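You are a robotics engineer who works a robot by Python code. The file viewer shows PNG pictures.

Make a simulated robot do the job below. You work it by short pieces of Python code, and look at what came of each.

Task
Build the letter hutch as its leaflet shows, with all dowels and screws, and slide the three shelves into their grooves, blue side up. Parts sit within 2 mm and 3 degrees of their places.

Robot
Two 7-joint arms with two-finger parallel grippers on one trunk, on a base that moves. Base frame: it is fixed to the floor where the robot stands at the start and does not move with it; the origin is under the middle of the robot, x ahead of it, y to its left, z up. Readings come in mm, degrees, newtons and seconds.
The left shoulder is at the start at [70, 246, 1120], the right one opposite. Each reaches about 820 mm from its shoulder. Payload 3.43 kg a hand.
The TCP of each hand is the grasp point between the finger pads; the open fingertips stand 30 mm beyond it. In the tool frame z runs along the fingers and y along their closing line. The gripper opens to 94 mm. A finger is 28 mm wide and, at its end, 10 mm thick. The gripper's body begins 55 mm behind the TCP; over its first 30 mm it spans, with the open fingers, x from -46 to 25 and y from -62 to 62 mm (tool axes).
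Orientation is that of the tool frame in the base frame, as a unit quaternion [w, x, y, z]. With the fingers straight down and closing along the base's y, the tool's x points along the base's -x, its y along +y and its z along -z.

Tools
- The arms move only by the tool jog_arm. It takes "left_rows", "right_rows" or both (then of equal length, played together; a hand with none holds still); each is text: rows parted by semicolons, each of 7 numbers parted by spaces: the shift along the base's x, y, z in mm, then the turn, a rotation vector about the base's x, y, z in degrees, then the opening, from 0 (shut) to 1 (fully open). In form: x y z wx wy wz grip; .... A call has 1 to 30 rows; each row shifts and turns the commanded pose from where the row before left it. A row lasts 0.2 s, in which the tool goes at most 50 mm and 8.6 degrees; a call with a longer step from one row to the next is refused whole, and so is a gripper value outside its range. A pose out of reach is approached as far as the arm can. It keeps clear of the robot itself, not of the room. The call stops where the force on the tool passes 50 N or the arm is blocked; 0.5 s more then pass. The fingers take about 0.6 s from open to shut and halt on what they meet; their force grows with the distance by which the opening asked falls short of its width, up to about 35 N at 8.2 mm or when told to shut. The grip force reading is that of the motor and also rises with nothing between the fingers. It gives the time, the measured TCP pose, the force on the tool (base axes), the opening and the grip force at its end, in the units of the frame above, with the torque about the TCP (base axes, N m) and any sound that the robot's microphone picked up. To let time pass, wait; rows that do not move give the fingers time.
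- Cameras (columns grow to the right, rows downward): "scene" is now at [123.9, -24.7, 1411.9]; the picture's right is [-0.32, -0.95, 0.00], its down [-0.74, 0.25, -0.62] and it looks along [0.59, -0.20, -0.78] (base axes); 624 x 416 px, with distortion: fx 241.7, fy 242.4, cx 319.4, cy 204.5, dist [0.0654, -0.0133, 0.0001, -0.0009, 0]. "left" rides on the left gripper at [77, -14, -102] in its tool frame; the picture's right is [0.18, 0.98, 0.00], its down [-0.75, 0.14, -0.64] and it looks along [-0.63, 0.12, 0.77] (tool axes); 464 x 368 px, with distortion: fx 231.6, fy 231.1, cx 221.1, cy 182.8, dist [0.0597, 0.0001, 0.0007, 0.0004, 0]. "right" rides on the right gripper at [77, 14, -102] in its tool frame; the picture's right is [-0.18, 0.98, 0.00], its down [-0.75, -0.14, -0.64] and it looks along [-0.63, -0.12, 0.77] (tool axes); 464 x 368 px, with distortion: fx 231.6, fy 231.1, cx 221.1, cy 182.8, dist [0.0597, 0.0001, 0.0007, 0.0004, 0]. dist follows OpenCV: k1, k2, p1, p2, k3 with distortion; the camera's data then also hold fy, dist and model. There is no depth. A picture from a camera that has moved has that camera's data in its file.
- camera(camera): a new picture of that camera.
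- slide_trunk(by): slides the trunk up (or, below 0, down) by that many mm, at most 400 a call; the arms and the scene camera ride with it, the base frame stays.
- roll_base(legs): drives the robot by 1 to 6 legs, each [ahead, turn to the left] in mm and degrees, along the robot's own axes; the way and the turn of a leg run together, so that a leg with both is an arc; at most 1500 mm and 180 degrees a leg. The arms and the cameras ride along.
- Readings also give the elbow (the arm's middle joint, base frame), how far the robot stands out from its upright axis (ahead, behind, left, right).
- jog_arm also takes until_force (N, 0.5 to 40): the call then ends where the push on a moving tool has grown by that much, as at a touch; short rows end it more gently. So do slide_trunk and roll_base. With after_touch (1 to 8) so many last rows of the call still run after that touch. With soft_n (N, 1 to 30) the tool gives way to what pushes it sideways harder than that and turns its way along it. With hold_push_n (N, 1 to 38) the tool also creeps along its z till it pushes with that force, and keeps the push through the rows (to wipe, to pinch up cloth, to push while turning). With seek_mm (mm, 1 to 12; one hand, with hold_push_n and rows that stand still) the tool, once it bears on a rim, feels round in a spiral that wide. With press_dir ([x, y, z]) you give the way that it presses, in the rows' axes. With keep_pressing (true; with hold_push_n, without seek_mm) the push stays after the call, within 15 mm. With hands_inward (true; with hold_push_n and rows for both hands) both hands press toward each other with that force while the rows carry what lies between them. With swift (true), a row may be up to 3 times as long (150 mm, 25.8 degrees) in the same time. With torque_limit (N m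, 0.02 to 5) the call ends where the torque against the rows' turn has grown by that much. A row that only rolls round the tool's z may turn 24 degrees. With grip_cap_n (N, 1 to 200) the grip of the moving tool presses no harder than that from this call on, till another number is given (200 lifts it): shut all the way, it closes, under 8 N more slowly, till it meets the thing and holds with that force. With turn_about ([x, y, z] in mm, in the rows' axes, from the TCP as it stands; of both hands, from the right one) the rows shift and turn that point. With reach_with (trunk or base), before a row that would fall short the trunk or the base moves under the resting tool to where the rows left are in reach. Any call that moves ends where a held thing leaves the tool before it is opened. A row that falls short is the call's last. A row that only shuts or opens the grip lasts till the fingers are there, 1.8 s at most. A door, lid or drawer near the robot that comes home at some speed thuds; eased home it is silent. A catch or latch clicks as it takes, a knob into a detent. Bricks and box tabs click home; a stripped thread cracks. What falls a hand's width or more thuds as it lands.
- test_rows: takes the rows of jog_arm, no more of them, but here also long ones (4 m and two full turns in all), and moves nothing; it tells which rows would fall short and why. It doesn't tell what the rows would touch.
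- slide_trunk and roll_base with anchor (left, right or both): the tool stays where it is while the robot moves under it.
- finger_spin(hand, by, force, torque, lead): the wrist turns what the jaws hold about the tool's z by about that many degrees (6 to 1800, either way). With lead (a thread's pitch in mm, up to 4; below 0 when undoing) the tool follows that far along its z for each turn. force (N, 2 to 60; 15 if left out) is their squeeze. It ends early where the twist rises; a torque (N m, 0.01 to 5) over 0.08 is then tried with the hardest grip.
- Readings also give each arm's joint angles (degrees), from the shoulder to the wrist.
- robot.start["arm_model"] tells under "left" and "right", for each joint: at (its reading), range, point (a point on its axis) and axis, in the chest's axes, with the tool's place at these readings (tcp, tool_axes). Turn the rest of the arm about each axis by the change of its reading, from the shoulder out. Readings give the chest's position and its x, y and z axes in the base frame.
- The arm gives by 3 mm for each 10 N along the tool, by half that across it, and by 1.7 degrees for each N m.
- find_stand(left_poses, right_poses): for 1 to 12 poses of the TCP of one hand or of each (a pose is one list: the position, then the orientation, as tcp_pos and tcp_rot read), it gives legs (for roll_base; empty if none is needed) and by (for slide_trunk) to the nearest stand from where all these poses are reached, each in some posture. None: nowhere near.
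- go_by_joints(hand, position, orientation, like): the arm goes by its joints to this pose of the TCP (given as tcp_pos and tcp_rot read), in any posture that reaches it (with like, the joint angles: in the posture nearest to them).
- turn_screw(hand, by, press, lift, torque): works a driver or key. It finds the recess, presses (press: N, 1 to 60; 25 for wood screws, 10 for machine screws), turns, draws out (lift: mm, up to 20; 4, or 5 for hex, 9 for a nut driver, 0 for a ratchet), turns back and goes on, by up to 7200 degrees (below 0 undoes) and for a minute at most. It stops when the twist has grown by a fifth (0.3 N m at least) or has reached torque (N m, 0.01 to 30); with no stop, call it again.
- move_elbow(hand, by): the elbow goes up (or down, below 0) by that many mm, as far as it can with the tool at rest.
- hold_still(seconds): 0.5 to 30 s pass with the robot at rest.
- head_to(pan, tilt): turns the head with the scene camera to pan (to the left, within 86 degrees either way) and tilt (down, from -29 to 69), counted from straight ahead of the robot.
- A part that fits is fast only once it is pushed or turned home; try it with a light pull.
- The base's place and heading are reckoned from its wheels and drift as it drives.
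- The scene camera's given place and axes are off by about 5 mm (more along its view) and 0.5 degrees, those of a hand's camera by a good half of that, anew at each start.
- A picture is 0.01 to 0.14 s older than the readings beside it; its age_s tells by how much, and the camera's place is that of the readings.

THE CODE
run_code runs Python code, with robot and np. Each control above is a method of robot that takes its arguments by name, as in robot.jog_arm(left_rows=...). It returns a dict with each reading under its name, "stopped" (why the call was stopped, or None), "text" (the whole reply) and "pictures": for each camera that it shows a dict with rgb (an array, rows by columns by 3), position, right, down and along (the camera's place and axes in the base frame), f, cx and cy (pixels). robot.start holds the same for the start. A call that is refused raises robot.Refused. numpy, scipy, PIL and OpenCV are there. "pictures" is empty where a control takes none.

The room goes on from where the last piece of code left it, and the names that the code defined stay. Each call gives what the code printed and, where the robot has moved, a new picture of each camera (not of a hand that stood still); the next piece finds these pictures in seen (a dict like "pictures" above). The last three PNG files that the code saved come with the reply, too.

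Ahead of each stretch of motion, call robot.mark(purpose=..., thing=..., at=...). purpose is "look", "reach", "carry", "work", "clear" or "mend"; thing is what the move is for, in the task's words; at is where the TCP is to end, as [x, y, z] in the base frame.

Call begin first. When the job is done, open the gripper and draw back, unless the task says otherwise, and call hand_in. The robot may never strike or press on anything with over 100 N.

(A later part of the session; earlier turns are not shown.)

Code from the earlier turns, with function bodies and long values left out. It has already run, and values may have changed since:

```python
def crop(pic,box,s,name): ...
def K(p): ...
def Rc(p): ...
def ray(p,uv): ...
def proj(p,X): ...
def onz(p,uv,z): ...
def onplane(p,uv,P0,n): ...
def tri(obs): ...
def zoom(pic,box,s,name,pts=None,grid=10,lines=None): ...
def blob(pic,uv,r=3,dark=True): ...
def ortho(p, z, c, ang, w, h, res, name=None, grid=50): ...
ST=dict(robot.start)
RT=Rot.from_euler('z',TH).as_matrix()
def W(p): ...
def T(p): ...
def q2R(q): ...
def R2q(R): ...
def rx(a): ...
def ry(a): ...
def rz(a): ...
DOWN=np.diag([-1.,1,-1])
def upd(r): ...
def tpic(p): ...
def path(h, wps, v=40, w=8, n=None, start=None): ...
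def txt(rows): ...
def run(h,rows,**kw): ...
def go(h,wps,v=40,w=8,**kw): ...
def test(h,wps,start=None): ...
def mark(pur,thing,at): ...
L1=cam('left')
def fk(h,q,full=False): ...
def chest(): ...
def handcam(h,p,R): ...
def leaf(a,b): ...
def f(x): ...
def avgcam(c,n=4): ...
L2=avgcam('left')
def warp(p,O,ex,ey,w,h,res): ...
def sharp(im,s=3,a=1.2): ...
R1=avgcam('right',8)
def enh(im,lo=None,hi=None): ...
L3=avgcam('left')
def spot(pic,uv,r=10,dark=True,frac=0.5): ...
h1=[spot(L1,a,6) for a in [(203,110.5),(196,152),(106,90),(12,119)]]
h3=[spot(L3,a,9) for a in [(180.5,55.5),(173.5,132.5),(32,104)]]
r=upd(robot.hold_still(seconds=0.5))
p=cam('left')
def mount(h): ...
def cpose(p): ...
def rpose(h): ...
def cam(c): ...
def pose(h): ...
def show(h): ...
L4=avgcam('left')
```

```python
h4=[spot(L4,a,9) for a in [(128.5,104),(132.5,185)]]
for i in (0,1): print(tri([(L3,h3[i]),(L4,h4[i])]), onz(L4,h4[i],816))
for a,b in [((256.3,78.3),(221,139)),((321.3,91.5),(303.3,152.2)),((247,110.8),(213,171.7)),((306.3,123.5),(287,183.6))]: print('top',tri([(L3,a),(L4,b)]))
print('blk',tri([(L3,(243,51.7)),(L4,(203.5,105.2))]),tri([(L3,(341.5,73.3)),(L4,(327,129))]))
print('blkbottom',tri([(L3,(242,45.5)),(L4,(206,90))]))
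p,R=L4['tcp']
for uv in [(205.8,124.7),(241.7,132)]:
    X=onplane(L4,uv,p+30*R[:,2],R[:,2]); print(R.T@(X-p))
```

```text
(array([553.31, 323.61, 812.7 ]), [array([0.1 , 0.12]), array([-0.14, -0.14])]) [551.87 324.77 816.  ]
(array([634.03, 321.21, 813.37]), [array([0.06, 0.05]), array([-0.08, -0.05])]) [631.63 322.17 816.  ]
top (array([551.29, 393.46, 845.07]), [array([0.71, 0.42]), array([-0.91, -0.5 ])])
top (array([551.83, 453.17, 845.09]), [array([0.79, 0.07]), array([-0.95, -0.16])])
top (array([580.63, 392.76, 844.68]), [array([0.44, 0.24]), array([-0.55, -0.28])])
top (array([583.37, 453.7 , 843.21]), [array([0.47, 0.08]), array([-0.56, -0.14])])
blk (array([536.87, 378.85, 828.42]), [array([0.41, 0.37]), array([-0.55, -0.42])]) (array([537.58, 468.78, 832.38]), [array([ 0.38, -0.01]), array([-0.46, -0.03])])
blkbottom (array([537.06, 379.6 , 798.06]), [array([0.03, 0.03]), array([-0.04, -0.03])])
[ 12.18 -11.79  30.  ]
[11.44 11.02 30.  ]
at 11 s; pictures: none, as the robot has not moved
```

```python
def rel(d,g,n=1,rv=(0,0,0)): return [np.r_[W(d)/n,W(rv)/n,g] for _ in range(n)]
rows=rel([1.2,-0.4,-18],0.22,2)+rel([0,0,-14],0.22,7)+rel([0,0,2.0],0.22)
r=run('left',rows,until_force=3,after_touch=1); print(r['text'][:300]); show('left')
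L5=avgcam('left')
zoom(L5,(150,80,330,220),7,'a.png')
```

```text
t: 14.1
left_tcp_pos: [657.8, 166.2, 863.6]
left_tcp_rot: [0.004, 0.184, 0.983, 0.003]
left_force: [-0.4, 0.0, 0.4]
left_wrist_torque: [-0.01, -0.01, 0.0]
left_opening: 21.1
left_grasp_force: 0.0
left_joint angles: [128.1, 12.1, -11.7, 82.7, 15.9, -51.4, -4.9]
left_elbow: [402.2, 176.9, 1269.7]
righ
left pos [553.45 391.29 862.09] read [554.55 390.9  863.6 ] z [0.003, 0.004, -1.0] y [0.005, 1.0, 0.004] F [-0.37 -0.14  0.4 ] Tq [-0.01 -0.01  0.  ] open 21.1 0.0 
   j [128.1, 12.1, -11.7, 82.7, 15.9, -51.4, -4.9] elb [ 312.09  309.29 1269.7 ] stop None
at 14 s; pictures: scene, left, a.png
```

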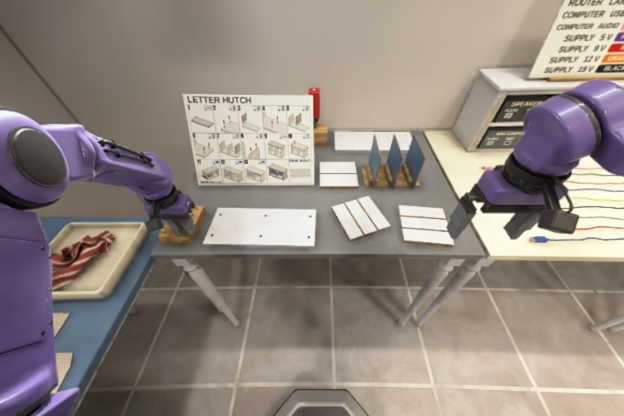

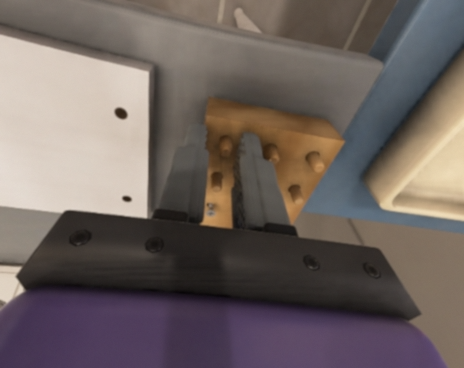

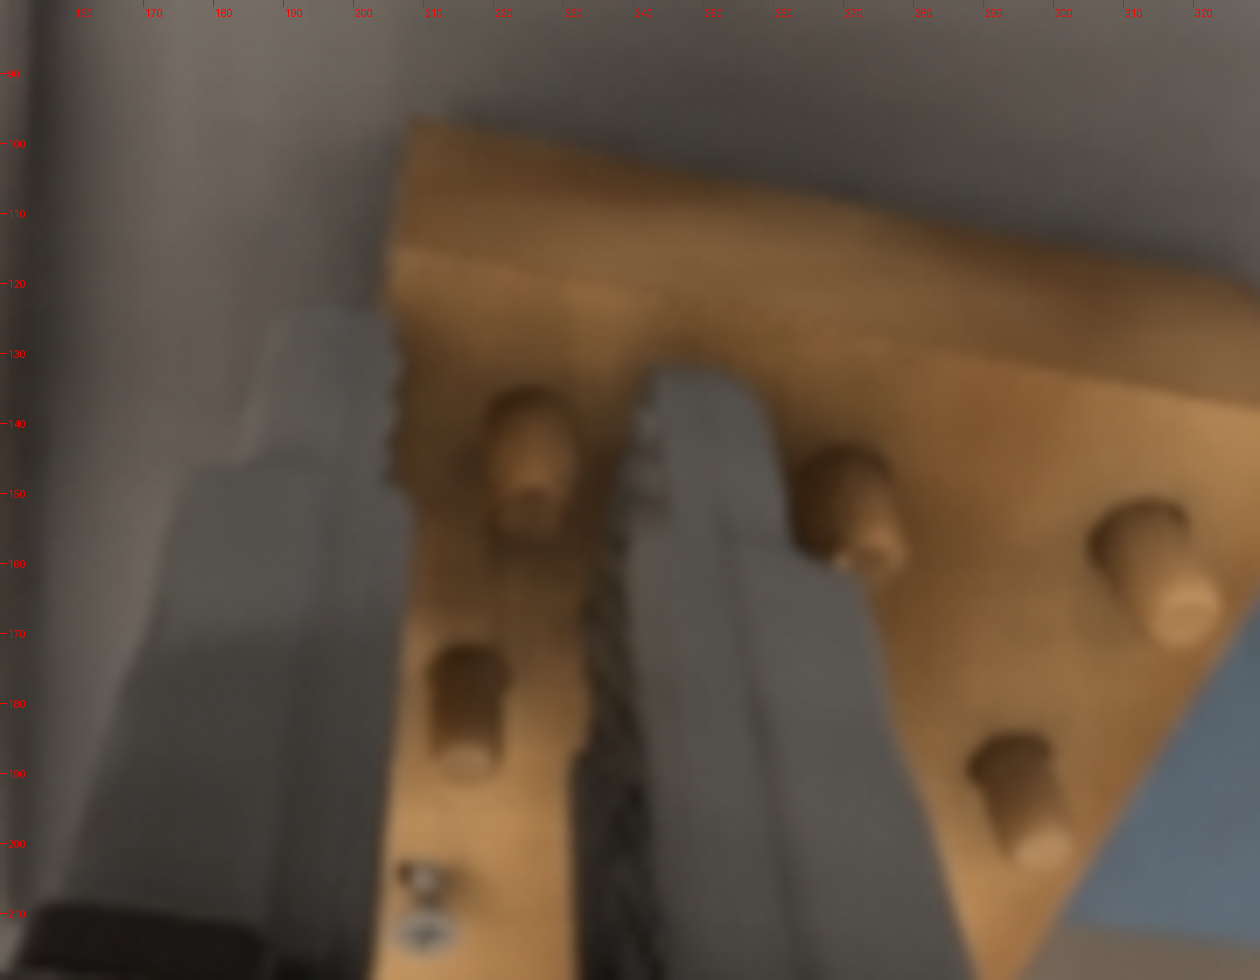

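```python
print(r['text'][-700:])
h5=[spot(L5,a,9) for a in [(121,113),(126.5,199)]]
for nm,q,h in (('1',L1,h1),('3',L3,h3),('4',L4,h4),('5',L5,h5)): print(nm,onz(q,h[:2],815).round(2).tolist(),q['tcp'][0])
print(onz(L5,[(224.5,152.7),(318.5,166.3),(216,188.3),(298.7,200.7)],844.5))
```

```text
76.9, 1269.7]
right_tcp_pos: [266.0, -419.7, 1067.4]
right_tcp_rot: [0.0, 0.184, 0.983, 0.0]
right_force: [-0.4, -0.3, 0.3]
right_wrist_torque: [-0.02, 0.01, -0.04]
right_opening: 94.2
right_grasp_force: 0.1
right_joint angles: [169.4, 59.3, 25.9, 120.9, 90.4, 102.9, -172.7]
right_elbow: [-59.1, -500.8, 1270.9]
left joints allow a turn about the tool's z of: [210.0, -200.0]
a touch in row 9; it went on from row 10
trunk travel left (down, up): [-700.0, 140.0]
robot x, y, heading: [-0.8, 0.7, -21.1]
stands out: [607.0, 272.0, 446.0, 569.0]
chest position: [-0.0, -1.4, 1119.9]
chest axes: [[0.9321, -0.3623, -0.0001], [0.3623, 0.9321, 0.0001], [0.0001, -0.0001, 1.0]]
head pan, tilt: [0.0, 48.0]
1 [[551.49, 325.09, 815.0], [631.41, 322.49, 815.0]] [ 476.78  340.52 1068.28]
3 [[552.71, 323.79, 815.0], [633.07, 321.34, 815.0]] [574.02 366.63 956.35]
4 [[552.33, 324.44, 815.0], [632.57, 321.83, 815.0]] [550.36 393.81 884.59]
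5 [[551.87, 323.65, 815.0], [632.27, 321.09, 815.0]] [553.45 391.29 862.09]
[[551.26 393.09 844.5 ]
 [550.9  453.37 844.5 ]
 [580.73 392.81 844.5 ]
 [581.94 453.17 844.5 ]]
at 14 s; pictures: none, as the robot has not moved
```

```python
r=run('left',rel([-1.5,1.8,-0.5],0.17,1)+rel([0,0,0],0.0,1)); show('left')
L6=avgcam('left')
zoom(L6,(150,80,330,220),7,'a.png')
```

```text
left pos [553.07 393.76 861.39] read [553.04 394.28 864.  ] z [0.004, 0.004, -1.0] y [0.004, 1.0, 0.004] F [ 1.72 -0.84  2.8 ] Tq [-0.04 -0.03  0.03] open 6.6 35.5 
   j [128.3, 12.4, -11.8, 83.0, 15.8, -51.1, -5.3] elb [ 309.24  310.01 1269.5 ] stop None
at 15 s; pictures: scene, left, a.png
```

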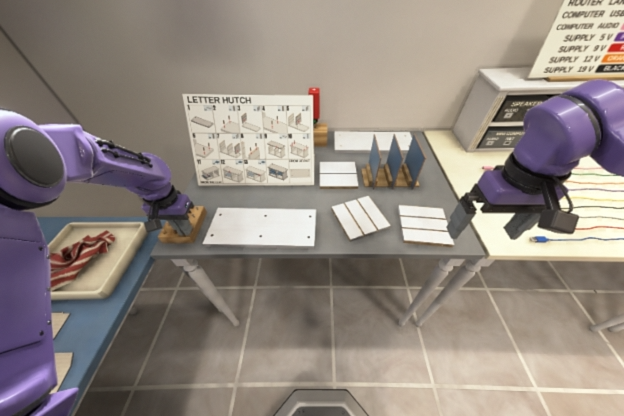

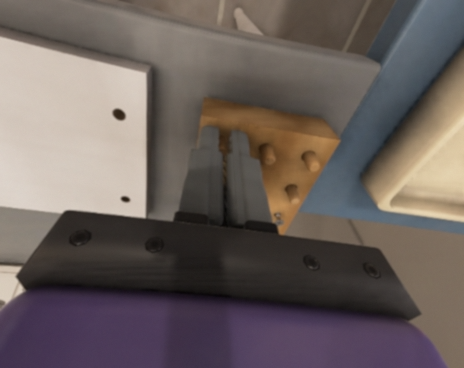

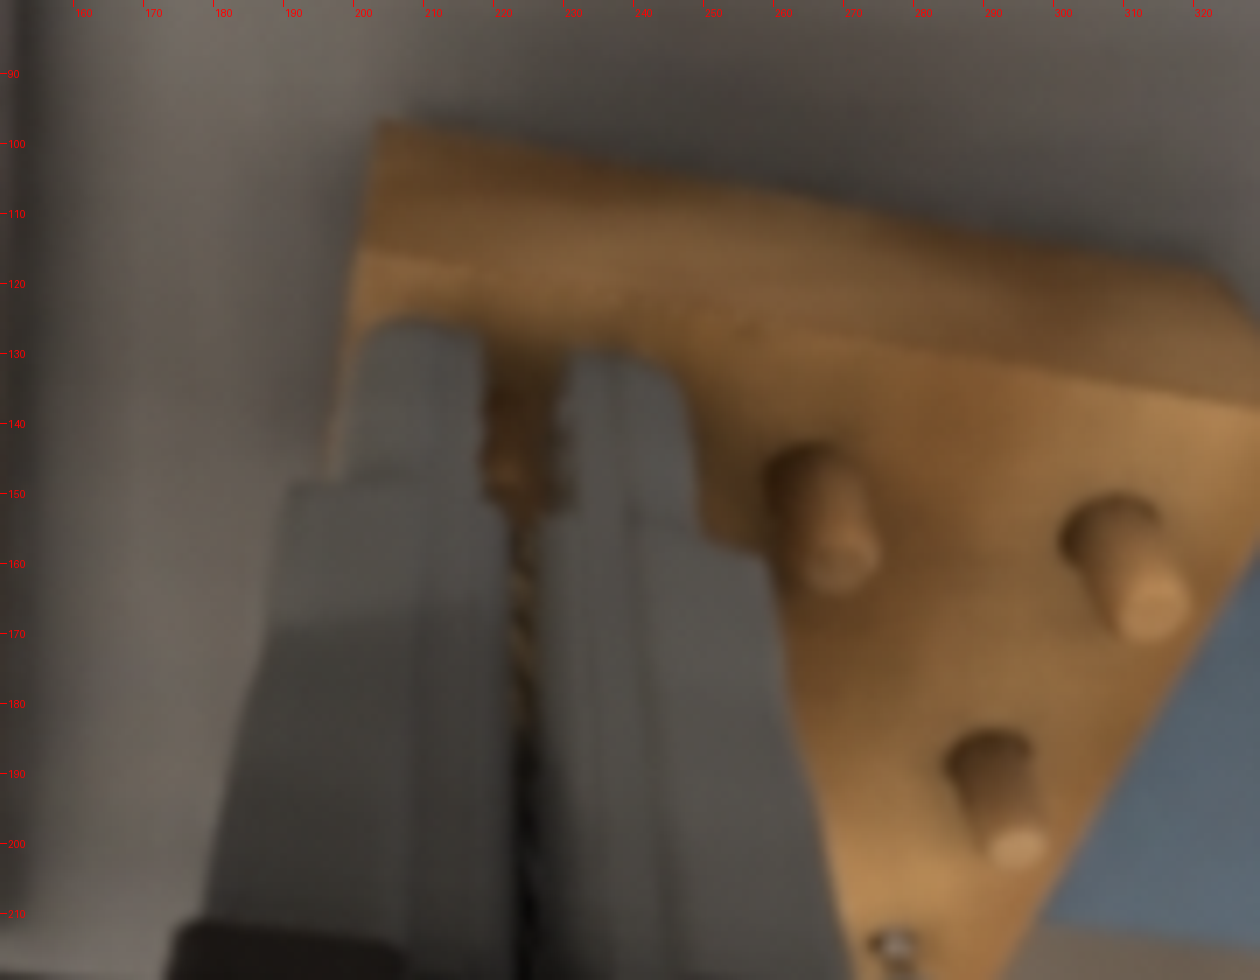

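```python
mark('carry','dowel',[554,324.2,860])
p,R=pose('left')
go('left',[(p+[0,0,22],R,0,12),(p+[0,-12,34],R,0,20),([554,335,893],R,0,30),([554,324.2,879],R,0,15)]); show('left')
L7=avgcam('left')
zoom(L7,(170,70,280,170),10,'a.png',pts=proj(L7,[[552.2,324.2,815]]))
```

```text
left pos [553.44 324.25 878.04] read [553.41 324.37 879.1 ] z [0.004, 0.004, -1.0] y [0.005, 1.0, 0.004] F [-0.81 -0.95 -0.7 ] Tq [-0.02 -0.04  0.02] open 6.6 34.8 
   j [131.8, 4.6, -8.3, 88.0, 17.5, -50.6, 1.3] elb [ 305.24  269.92 1291.1 ] stop None
at 17 s; pictures: scene, left, a.png
```

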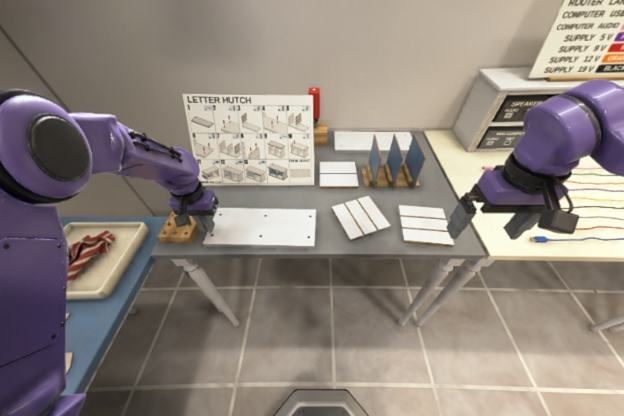

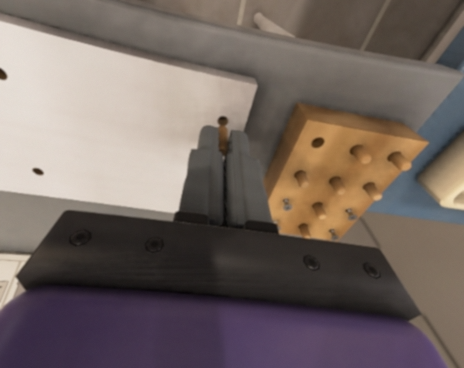

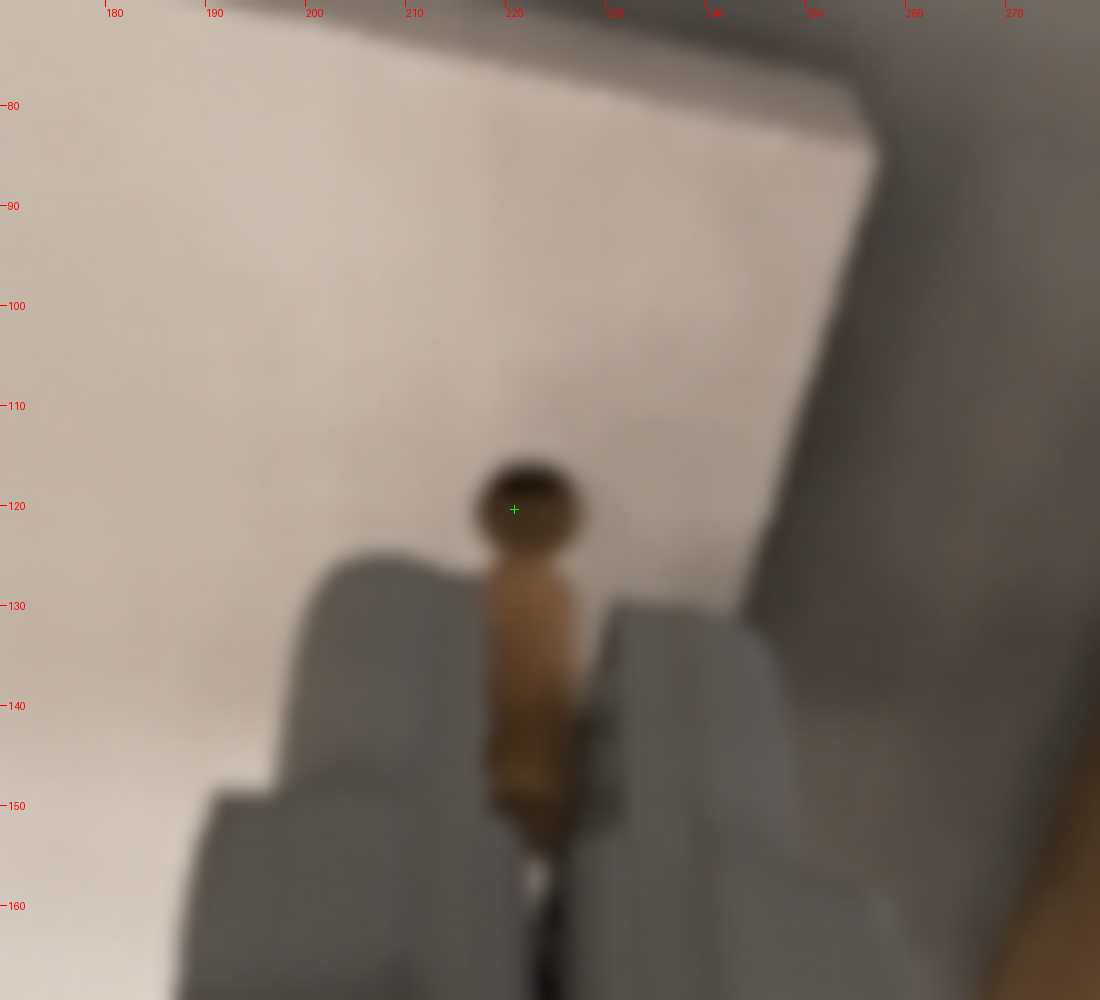

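```python
def intool(pic,X): p,R=pic['tcp']; return (np.array(X)-p)@R
def toolpx(pic,X): p,R=pic['tcp']; return proj(pic,p+np.array(X)@R.T)
print('hole',onz(L7,(222.3,120.4),815),intool(L7,onz(L7,(222.3,120.4),815)))
print('dowel top in L5 tool',intool(L5,onz(L5,(224.5,152.7),844.5)))
for z in (42,47,52): print(z,toolpx(L7,[[1.8,0,z],[5,0,z],[1.8,4,z-1],[1.8,-4,z-1]]).round(1).tolist())
print(toolpx(L7,[[1.8,0,17],[5.8,0,18]]))
print(onz(L7,spot(L7,(38,171.5)),815),onz(L7,spot(L7,(317.5,143)),830))
```

```text
hole [551.95 325.16 815.  ] [ 1.72  0.63 63.04]
dowel top in L5 tool [ 2.25  1.72 17.59]
42 [[221.5, 133.6], [222.4, 129.4], [227.3, 135.2], [215.8, 133.3]]
47 [[221.5, 130.1], [222.4, 126.0], [227.1, 131.8], [215.9, 129.9]]
52 [[221.5, 126.9], [222.4, 122.8], [227.0, 128.5], [216.0, 126.6]]
[[221.59 153.41]
 [222.83 146.93]]
[627.9 177.4 815. ] [549.73 395.24 830.  ]
at 17 s; pictures: none, as the robot has not moved
```

```python
def extra(r):
    return [l for l in r['text'].split('\n') if not (l.split(':')[0] in r and ':' in l and l.split(':')[0] not in ('stopped',))]
mark('work','dowel',[553.5,324.6,853])
r=run('left',rel([0,0.3,-9],0,1)); print(pose('left')[0])
r=run('left',rel([0,0,0],0,3),hold_push_n=25,seek_mm=3); print(extra(r)); show('left')
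L8=avgcam('left')
zoom(L8,(170,90,280,190),8,'a.png')
```

```text
[553.53 325.65 867.31]
STOP stopped in row 3 (left hand): it sank and bears again, or is held from two sides; the commanded pose is now the measured one
[]
left pos [555.9  323.22 845.48] read [557.5  322.94 846.6 ] z [-0.021, 0.008, -1.0] y [0.005, 1.0, 0.008] F [-3.12 -1.09  4.6 ] Tq [-0.05  0.05 -0.07] open 6.6 34.9 
   j [126.1, 4.9, -7.6, 84.3, 16.9, -49.9, 1.8] elb [ 320.24  270.21 1267.1 ] stop stopped in row 3 (left hand): it sank and bears again, or is held from two sides; the commanded pose is now the measured one
at 31 s; pictures: scene, left, a.png
```

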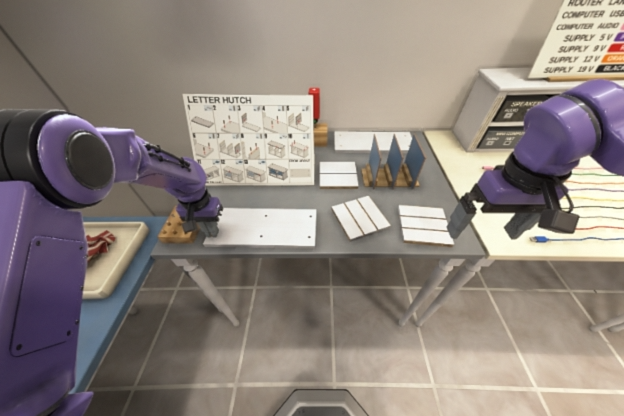

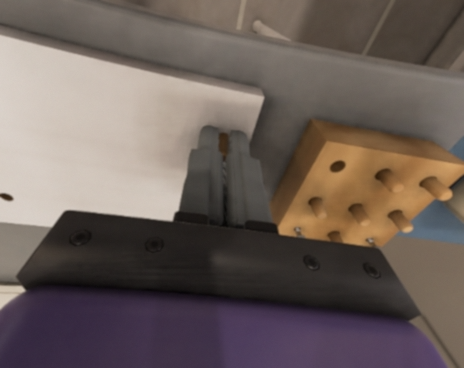

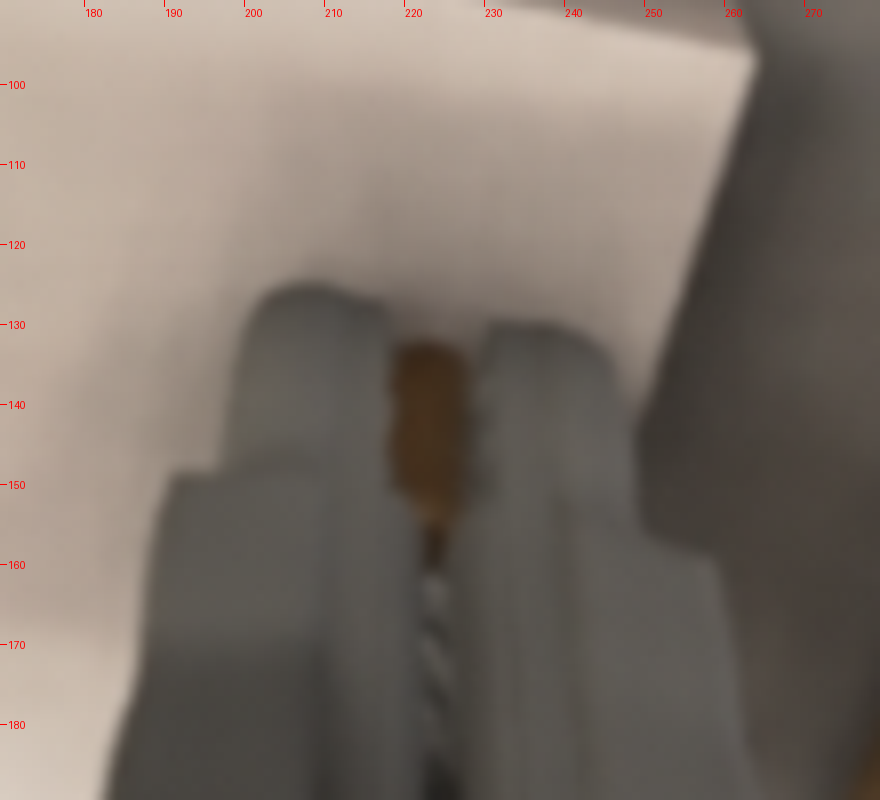

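```python
print(r['text'][-900:])
r=run('left',rel([0,0,3.5],0,2)+rel([0,0,0],0,3)); show('left'); print(T(r['left_mean force']))
```

```text
eft_elbow: [395.8, 137.5, 1267.1]
right_tcp_pos: [265.6, -420.5, 1069.4]
right_tcp_rot: [0.0, 0.184, 0.983, 0.0]
right_force: [0.3, -0.2, -0.3]
right_mean force: [0.06, 0.01, -0.01]
right_wrist_torque: [-0.02, -0.01, -0.04]
right_opening: 94.2
right_grasp_force: 0.2
right_joint angles: [169.4, 59.3, 25.9, 120.9, 90.4, 102.9, -172.7]
right_elbow: [-59.1, -500.8, 1270.9]
left joints allow a turn about the tool's z of: [220.0, -190.0]
the left tool went since the first touch: [2.7, -2.6, -17.6]
trunk travel left (down, up): [-700.0, 140.0]
robot x, y, heading: [-0.8, 0.7, -21.1]
stands out: [613.0, 272.0, 373.0, 569.0]
chest position: [-0.1, -0.3, 1119.0]
chest axes: [[0.9321, -0.3623, 0.0006], [0.3623, 0.9321, 0.0002], [-0.0006, 0.0, 1.0]]
head pan, tilt: [0.0, 48.0]
stopped in row 3 (left hand): it sank and bears again, or is held from two sides; the commanded pose is now the measured one
left pos [555.79 323.8  846.54] read [557.99 323.88 847.1 ] z [-0.02, 0.011, -1.0] y [0.001, 1.0, 0.011] F [ 0.28  0.11 -2.3 ] Tq [-0.03 -0.04 -0.01] open 6.6 35.1 
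   j [126.4, 4.9, -7.7, 84.6, 16.9, -49.7, 1.9] elb [ 318.84  276.64 1267.5 ] stop None
[ 0.26 -0.53 -2.25]
at 33 s; pictures: scene
```

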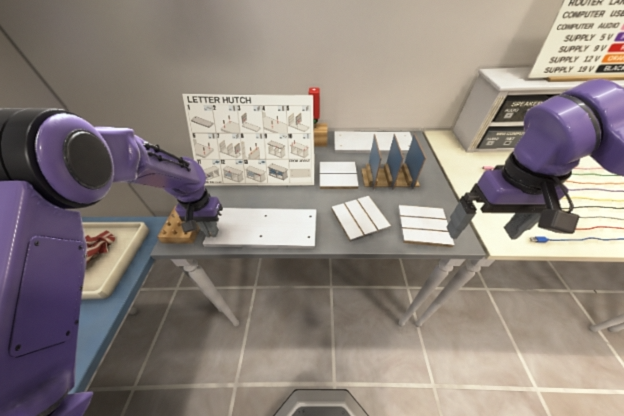

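```python
def extra(r): return [l for l in r['text'].split('\n') if 'touch' in l or 'short' in l or 'sound' in l or 'heard' in l or 'stopped' in l or 'amiss' in l or 'turned' in l or 'screw' in l]
mark('reach','dowel',[581,392.8,861])
p,R=pose('left')
go('left',[(p+[0,0,-0.7],R,0.22),(p+[0,0,-0.7],R,0.22),(p+[0,3,34],DOWN,0.22,20),([581,392.8,884],DOWN,0.22,30)]); show('left')
L9=avgcam('left')
zoom(L9,(90,40,330,200),6,'a.png',pts=proj(L9,[[581,392.8,844.5]]))
```

```text
left pos [580.04 391.51 884.71] read [581.98 392.   886.  ] z [-0.002, -0.003, -1.0] y [0.003, 1.0, -0.003] F [0.22 0.83 0.2 ] Tq [ 0.   -0.01  0.  ] open 21.2 0.1 
   j [126.6, 12.6, -10.1, 74.7, 17.1, -59.6, -0.6] elb [ 315.5  315.2 1263.4] stop None
at 35 s; pictures: scene, left, a.png
```

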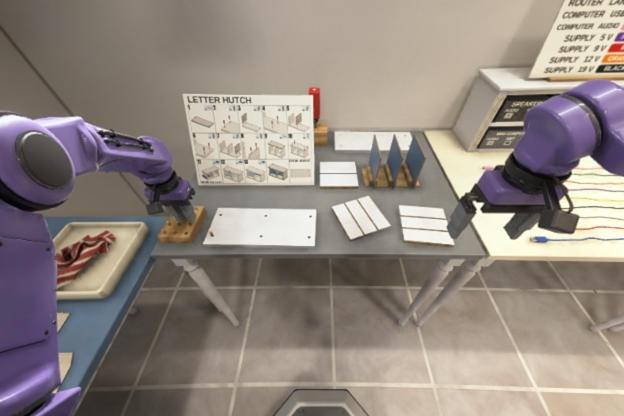

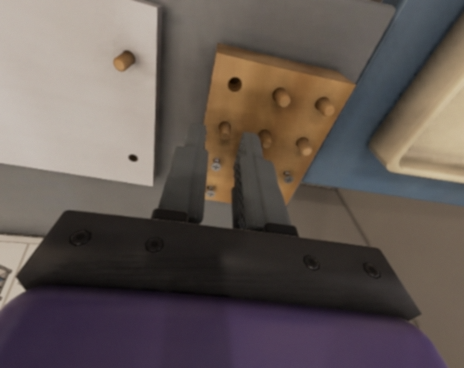

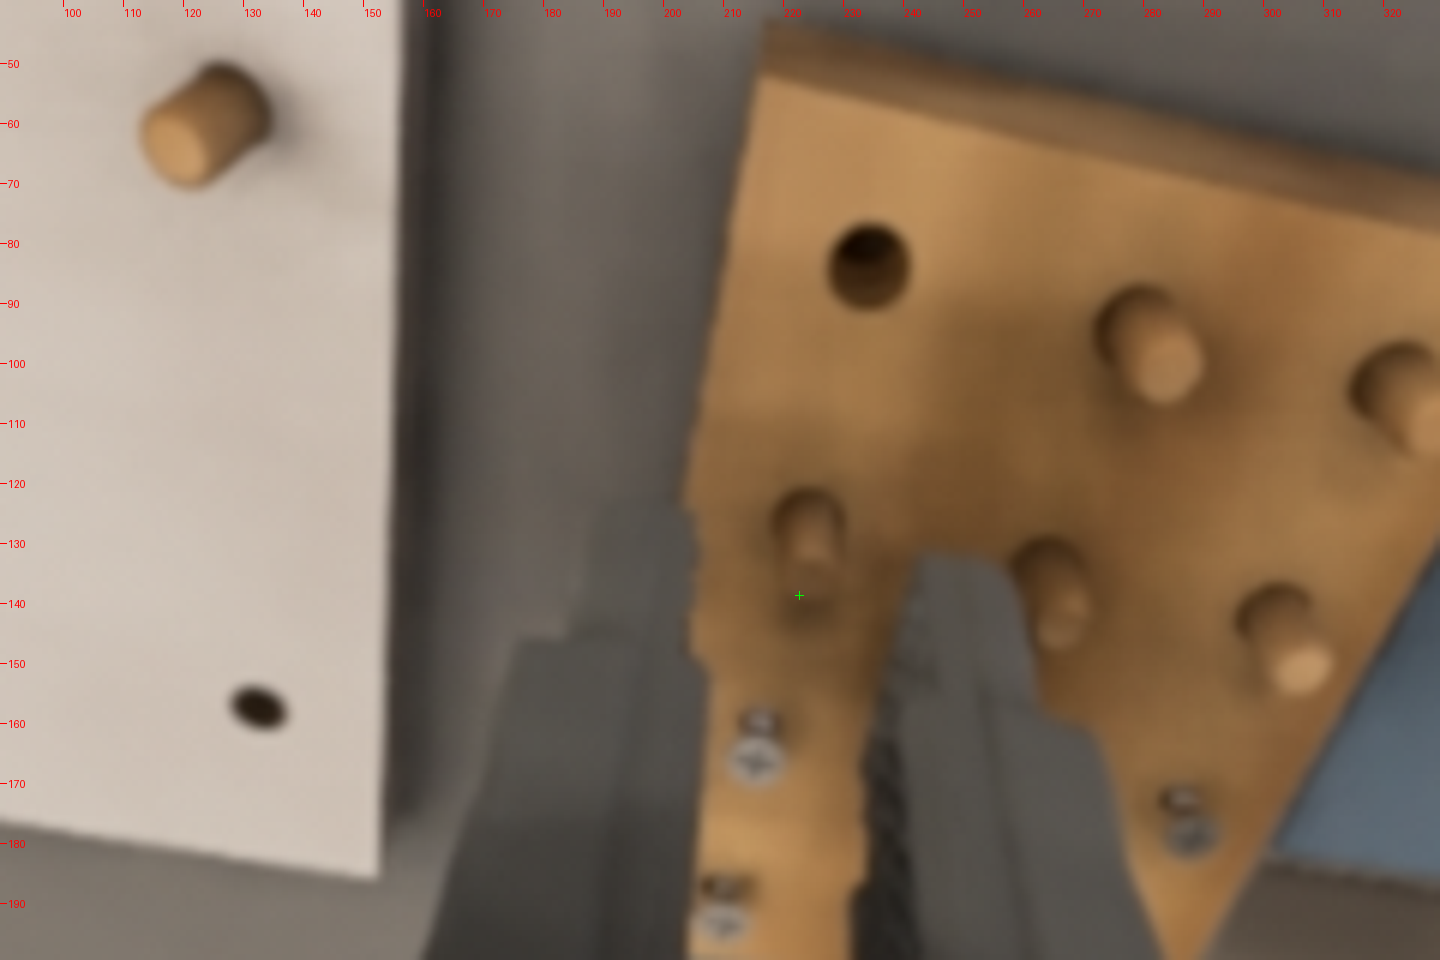

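```python
B=onz(L9,(127.6,57.6),815); print(B)
for z in (830,833,835,837): print(z,onz(L9,(118.7,64.0),z))
print('hole2',onz(L9,spot(L9,(132.5,157.5)),815),'blockhole',onz(L9,spot(L9,(234,84),12),830))
print(onz(L9,[(224,137),(284,101),(306.3,151),(266,143)],844.5))
print(intool(L9,onz(L9,(224,137),844.5)))
print('screws',onz(L9,[(215.6,166.2),(210,192.8),(288,178.2)],838))
```

```text
[550.29 323.62 815.  ]
830 [550.79 322.78 830.  ]
833 [549.88 323.83 833.  ]
835 [549.28 324.53 835.  ]
837 [548.67 325.23 837.  ]
hole2 [630.11 321.5  815.  ] blockhole [548.64 394.28 830.  ]
[[579.47 393.38 844.5 ]
 [548.78 424.86 844.5 ]
 [580.   453.12 844.5 ]
 [578.8  423.07 844.5 ]]
[ 0.49  1.97 40.21]
screws [[609.48 392.45 838.  ]
 [638.44 392.4  838.  ]
 [610.65 452.79 838.  ]]
at 35 s; pictures: none, as the robot has not moved
```

```python
def pick_dowel(xy,R=None,h='left',z=861.5):
    p,R0=pose(h); R=R0 if R is None else R
    go(h,[([xy[0],xy[1],z+3],R,0.2,12)])
    p,_=pose(h); d=np.array([xy[0],xy[1],z])-p; print('corr',d)
    run(h,rel(d,0.17,1)+rel([0,0,0],0,1))
    p,R=pose(h); print('gripped at',p,ST[h+'_opening'],T(ST[h+'_force']))
    return p,R
p,R=pick_dowel([579.8,393.2])
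mark('carry','dowel',[631,321.5,853])
go('left',[(p+[0,0,22],R,0,12),(p+[4,-12,34],R,0,20),([625,333,890],DOWN,0,30),([630.6,321.5,874],DOWN,0,15)]); show('left')
L10=avgcam('left')
zoom(L10,(180,90,270,170),10,'a.png',pts=proj(L10,[[630.1,321.5,815]]))
```

```text
corr [-2.18 -1.03 -2.85]
gripped at [579.84 393.99 864.38] 6.5 [1.59 1.15 5.5 ]
left pos [630.13 318.26 871.15] read [630.93 320.28 872.7 ] z [-0.006, -0.007, -1.0] y [-0.001, 1.0, -0.007] F [ 0.13 -0.06 -0.5 ] Tq [-0.02 -0.04  0.02] open 6.5 34.9 
   j [117.1, 6.1, -5.2, 60.9, 20.7, -66.0, 9.0] elb [ 340.14  278.92 1225.  ] stop None
at 39 s; pictures: scene, left, a.png
```

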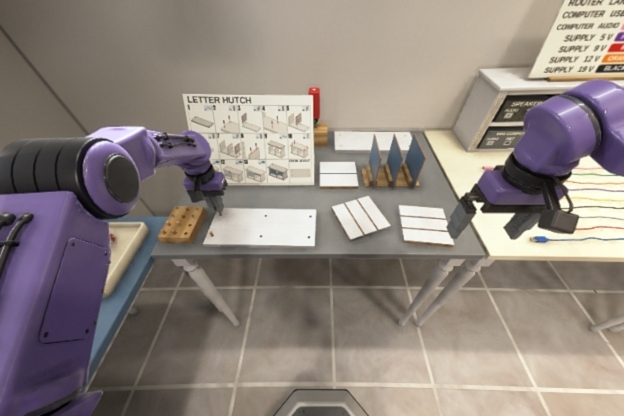

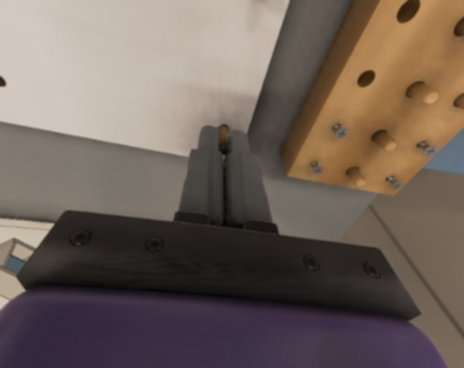

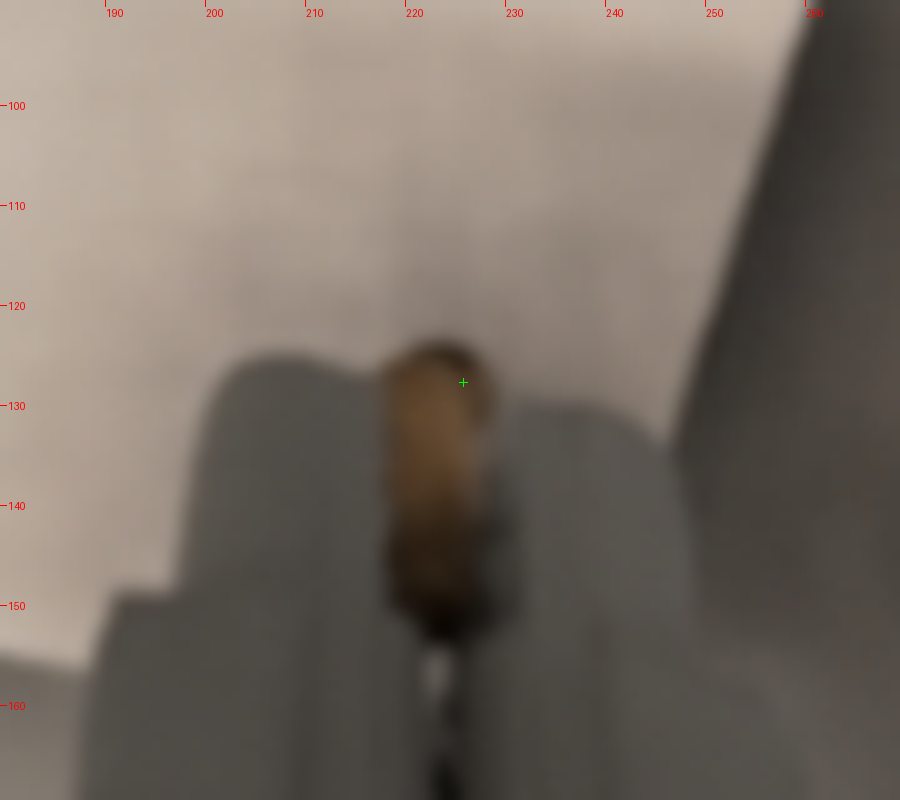

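```python
def pose(h):
    p,R=cam(h)['tcp']; p2,R2=rpose(h)
    return (p+p2)/2, R
def toolpt(pic,uv,zt):
    p,R=pic['tcp']; return intool(pic,onplane(pic,uv,p+zt*R[:,2],R[:,2]))
hole=toolpt(L10,(223.3,128.2),57); tip=toolpt(L10,(221.6,129.0),50); print(hole,tip)
d=hole-tip; 
mark('work','dowel',[630,321.5,853])
run('left',rel([-d[0],d[1],-4],0,1))
L11=cam('left'); zoom(L11,(180,90,270,170),8,'a.png'); show('left')
r=run('left',rel([0,0,-16],0,8),until_force=8); show('left'); print(extra(r))
```

```text
[-1.44  1.97 57.  ] [ 1.18  0.18 50.  ]
left pos [632.2  321.75 867.42] read [632.59 322.09 867.7 ] z [-0.005, -0.008, -1.0] y [-0.001, 1.0, -0.008] F [-0.32 -0.01 -0.2 ] Tq [-0.01  0.02  0.  ] open 6.5 35.2 
   j [116.0, 6.3, -5.1, 59.6, 20.8, -66.3, 9.0] elb [ 345.57  278.43 1216.8 ] stop None
STOP stopped in row 8 (left hand): the force on the tool changed by as much as was asked; the commanded pose now lies on the row's line, as far along as the tool got
left pos [633.61 321.76 858.73] read [633.69 321.45 858.8 ] z [-0.007, -0.005, -1.0] y [0.0, 1.0, -0.005] F [-0.42  0.8   0.1 ] Tq [ 0.05  0.04 -0.01] open 6.5 35.4 
   j [114.5, 6.3, -5.0, 58.6, 20.6, -65.8, 8.9] elb [ 344.81  278.46 1213.1 ] stop stopped in row 8 (left hand): the force on the tool changed by as much as was asked; the commanded pose now lies on the row's line, as far along as the tool got
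["stopped in row 8 (left hand): the force on the tool changed by as much as was asked; the commanded pose now lies on the row's line, as far along as the tool got"]
at 41 s; pictures: scene, left, a.png
```

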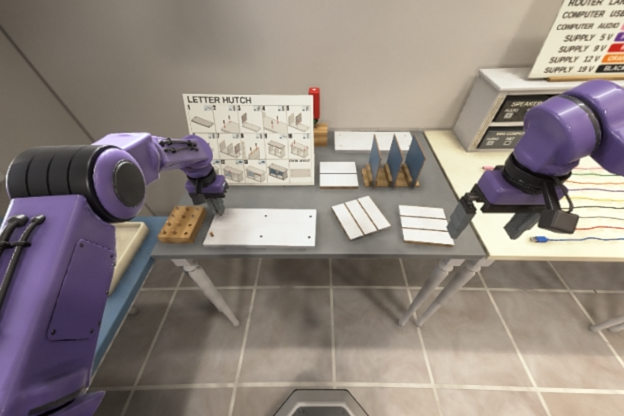

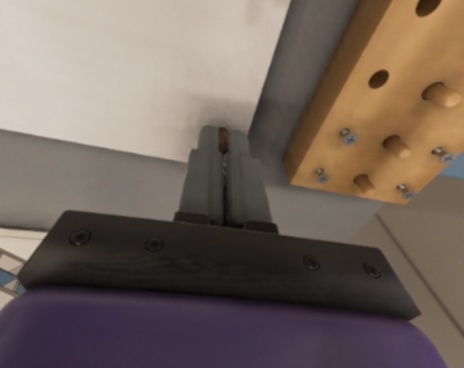

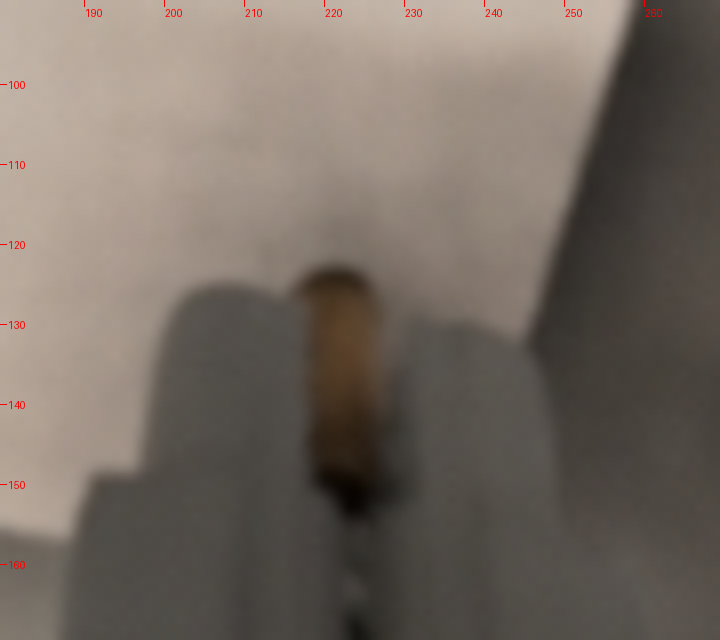

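```python
r=run('left',rel([0,0,0],0,7),hold_push_n=20); show('left'); print(extra(r),T(r['left_mean force']),r['t'])
L11=cam('left'); zoom(L11,(180,90,270,170),8,'a.png')
```

```text
left pos [633.77 321.58 850.49] read [634.35 321.7  851.1 ] z [-0.005, -0.003, -1.0] y [0.001, 1.0, -0.003] F [ 0.07  0.67 11.9 ] Tq [-0.    0.09 -0.01] open 6.5 35.1 
   j [113.2, 6.3, -4.9, 57.7, 20.4, -65.4, 8.8] elb [ 347.95  278.92 1205.  ] stop None
[] [ 0.74  1.08 11.51] 43.0
at 43 s; pictures: scene, left, a.png
```

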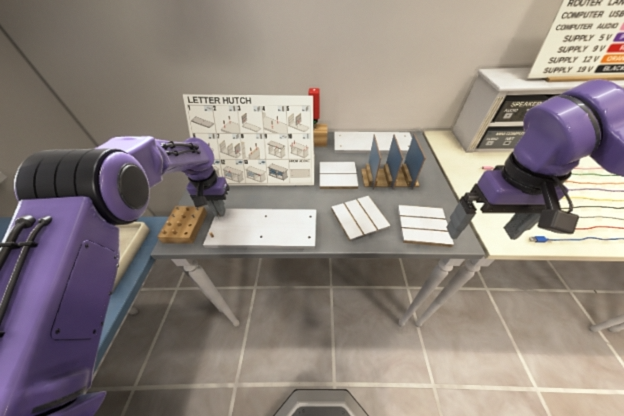

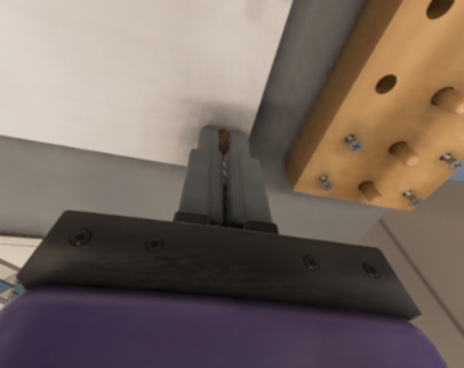

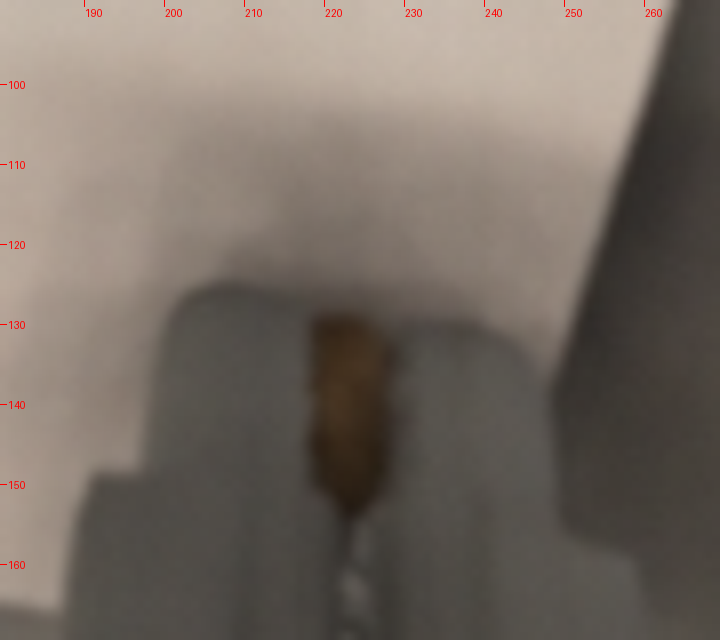

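```python
r=run('left',rel([0,0,5.5],0,2)+rel([0,0,0],0,3)); print(T(r['left_mean force']),pose('left')[0])
if T(r['left_mean force'])[2]<-1.0:
    mark('clear','dowel',[520,410,930])
    p,R=pose('left')
    go('left',[(p+[0,0,-0.7],R,0.22),(p+[0,0,-0.7],R,0.22),(p+[-2,2,30],DOWN,0.22,20),([520,410,930],DOWN,0.22,40)]); show('left')
    L12=avgcam('left')
    zoom(L12,(60,60,220,220),7,'a.png')
```

```text
[-0.65 -1.28  2.  ] [633.89 322.42 850.37]
at 44 s; pictures: scene
```

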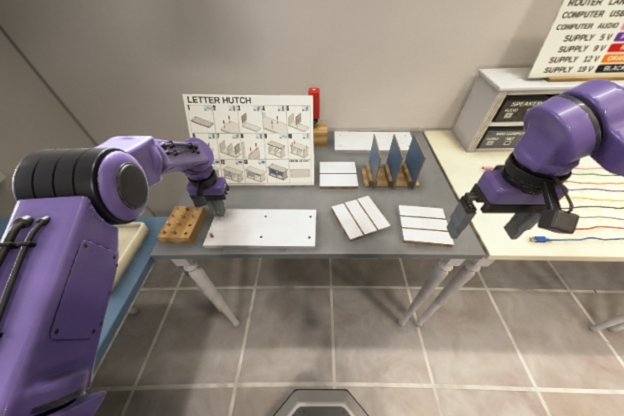

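```python
r=run('left',rel([0,0,3.0],0,1)+rel([0,0,0],0,3)); print(T(r['left_mean force']),pose('left')[0])
if T(r['left_mean force'])[2]<-1.0:
    mark('clear','dowel',[520,410,930])
    p,R=pose('left')
    go('left',[(p+[0,0,-0.7],R,0.22),(p+[0,0,-0.7],R,0.22),(p+[-2,2,30],DOWN,0.22,20),([520,410,930],DOWN,0.22,40)]); show('left')
    L12=avgcam('left')
    zoom(L12,(60,60,220,220),7,'a.png')
```

```text
[-0.12 -0.36 -2.22] [633.9  322.07 851.38]
left pos [519.15 409.87 929.31] read [520.12 409.71 930.3 ] z [0.002, -0.004, -1.0] y [0.002, 1.0, -0.004] F [-0.53  0.55 -0.7 ] Tq [ 0.02 -0.02  0.02] open 20.3 0.0 
   j [142.3, 14.3, -15.0, 92.2, 12.8, -55.8, -4.2] elb [ 265.38  323.27 1323.7 ] stop None
at 48 s; pictures: scene, left, a.png
```

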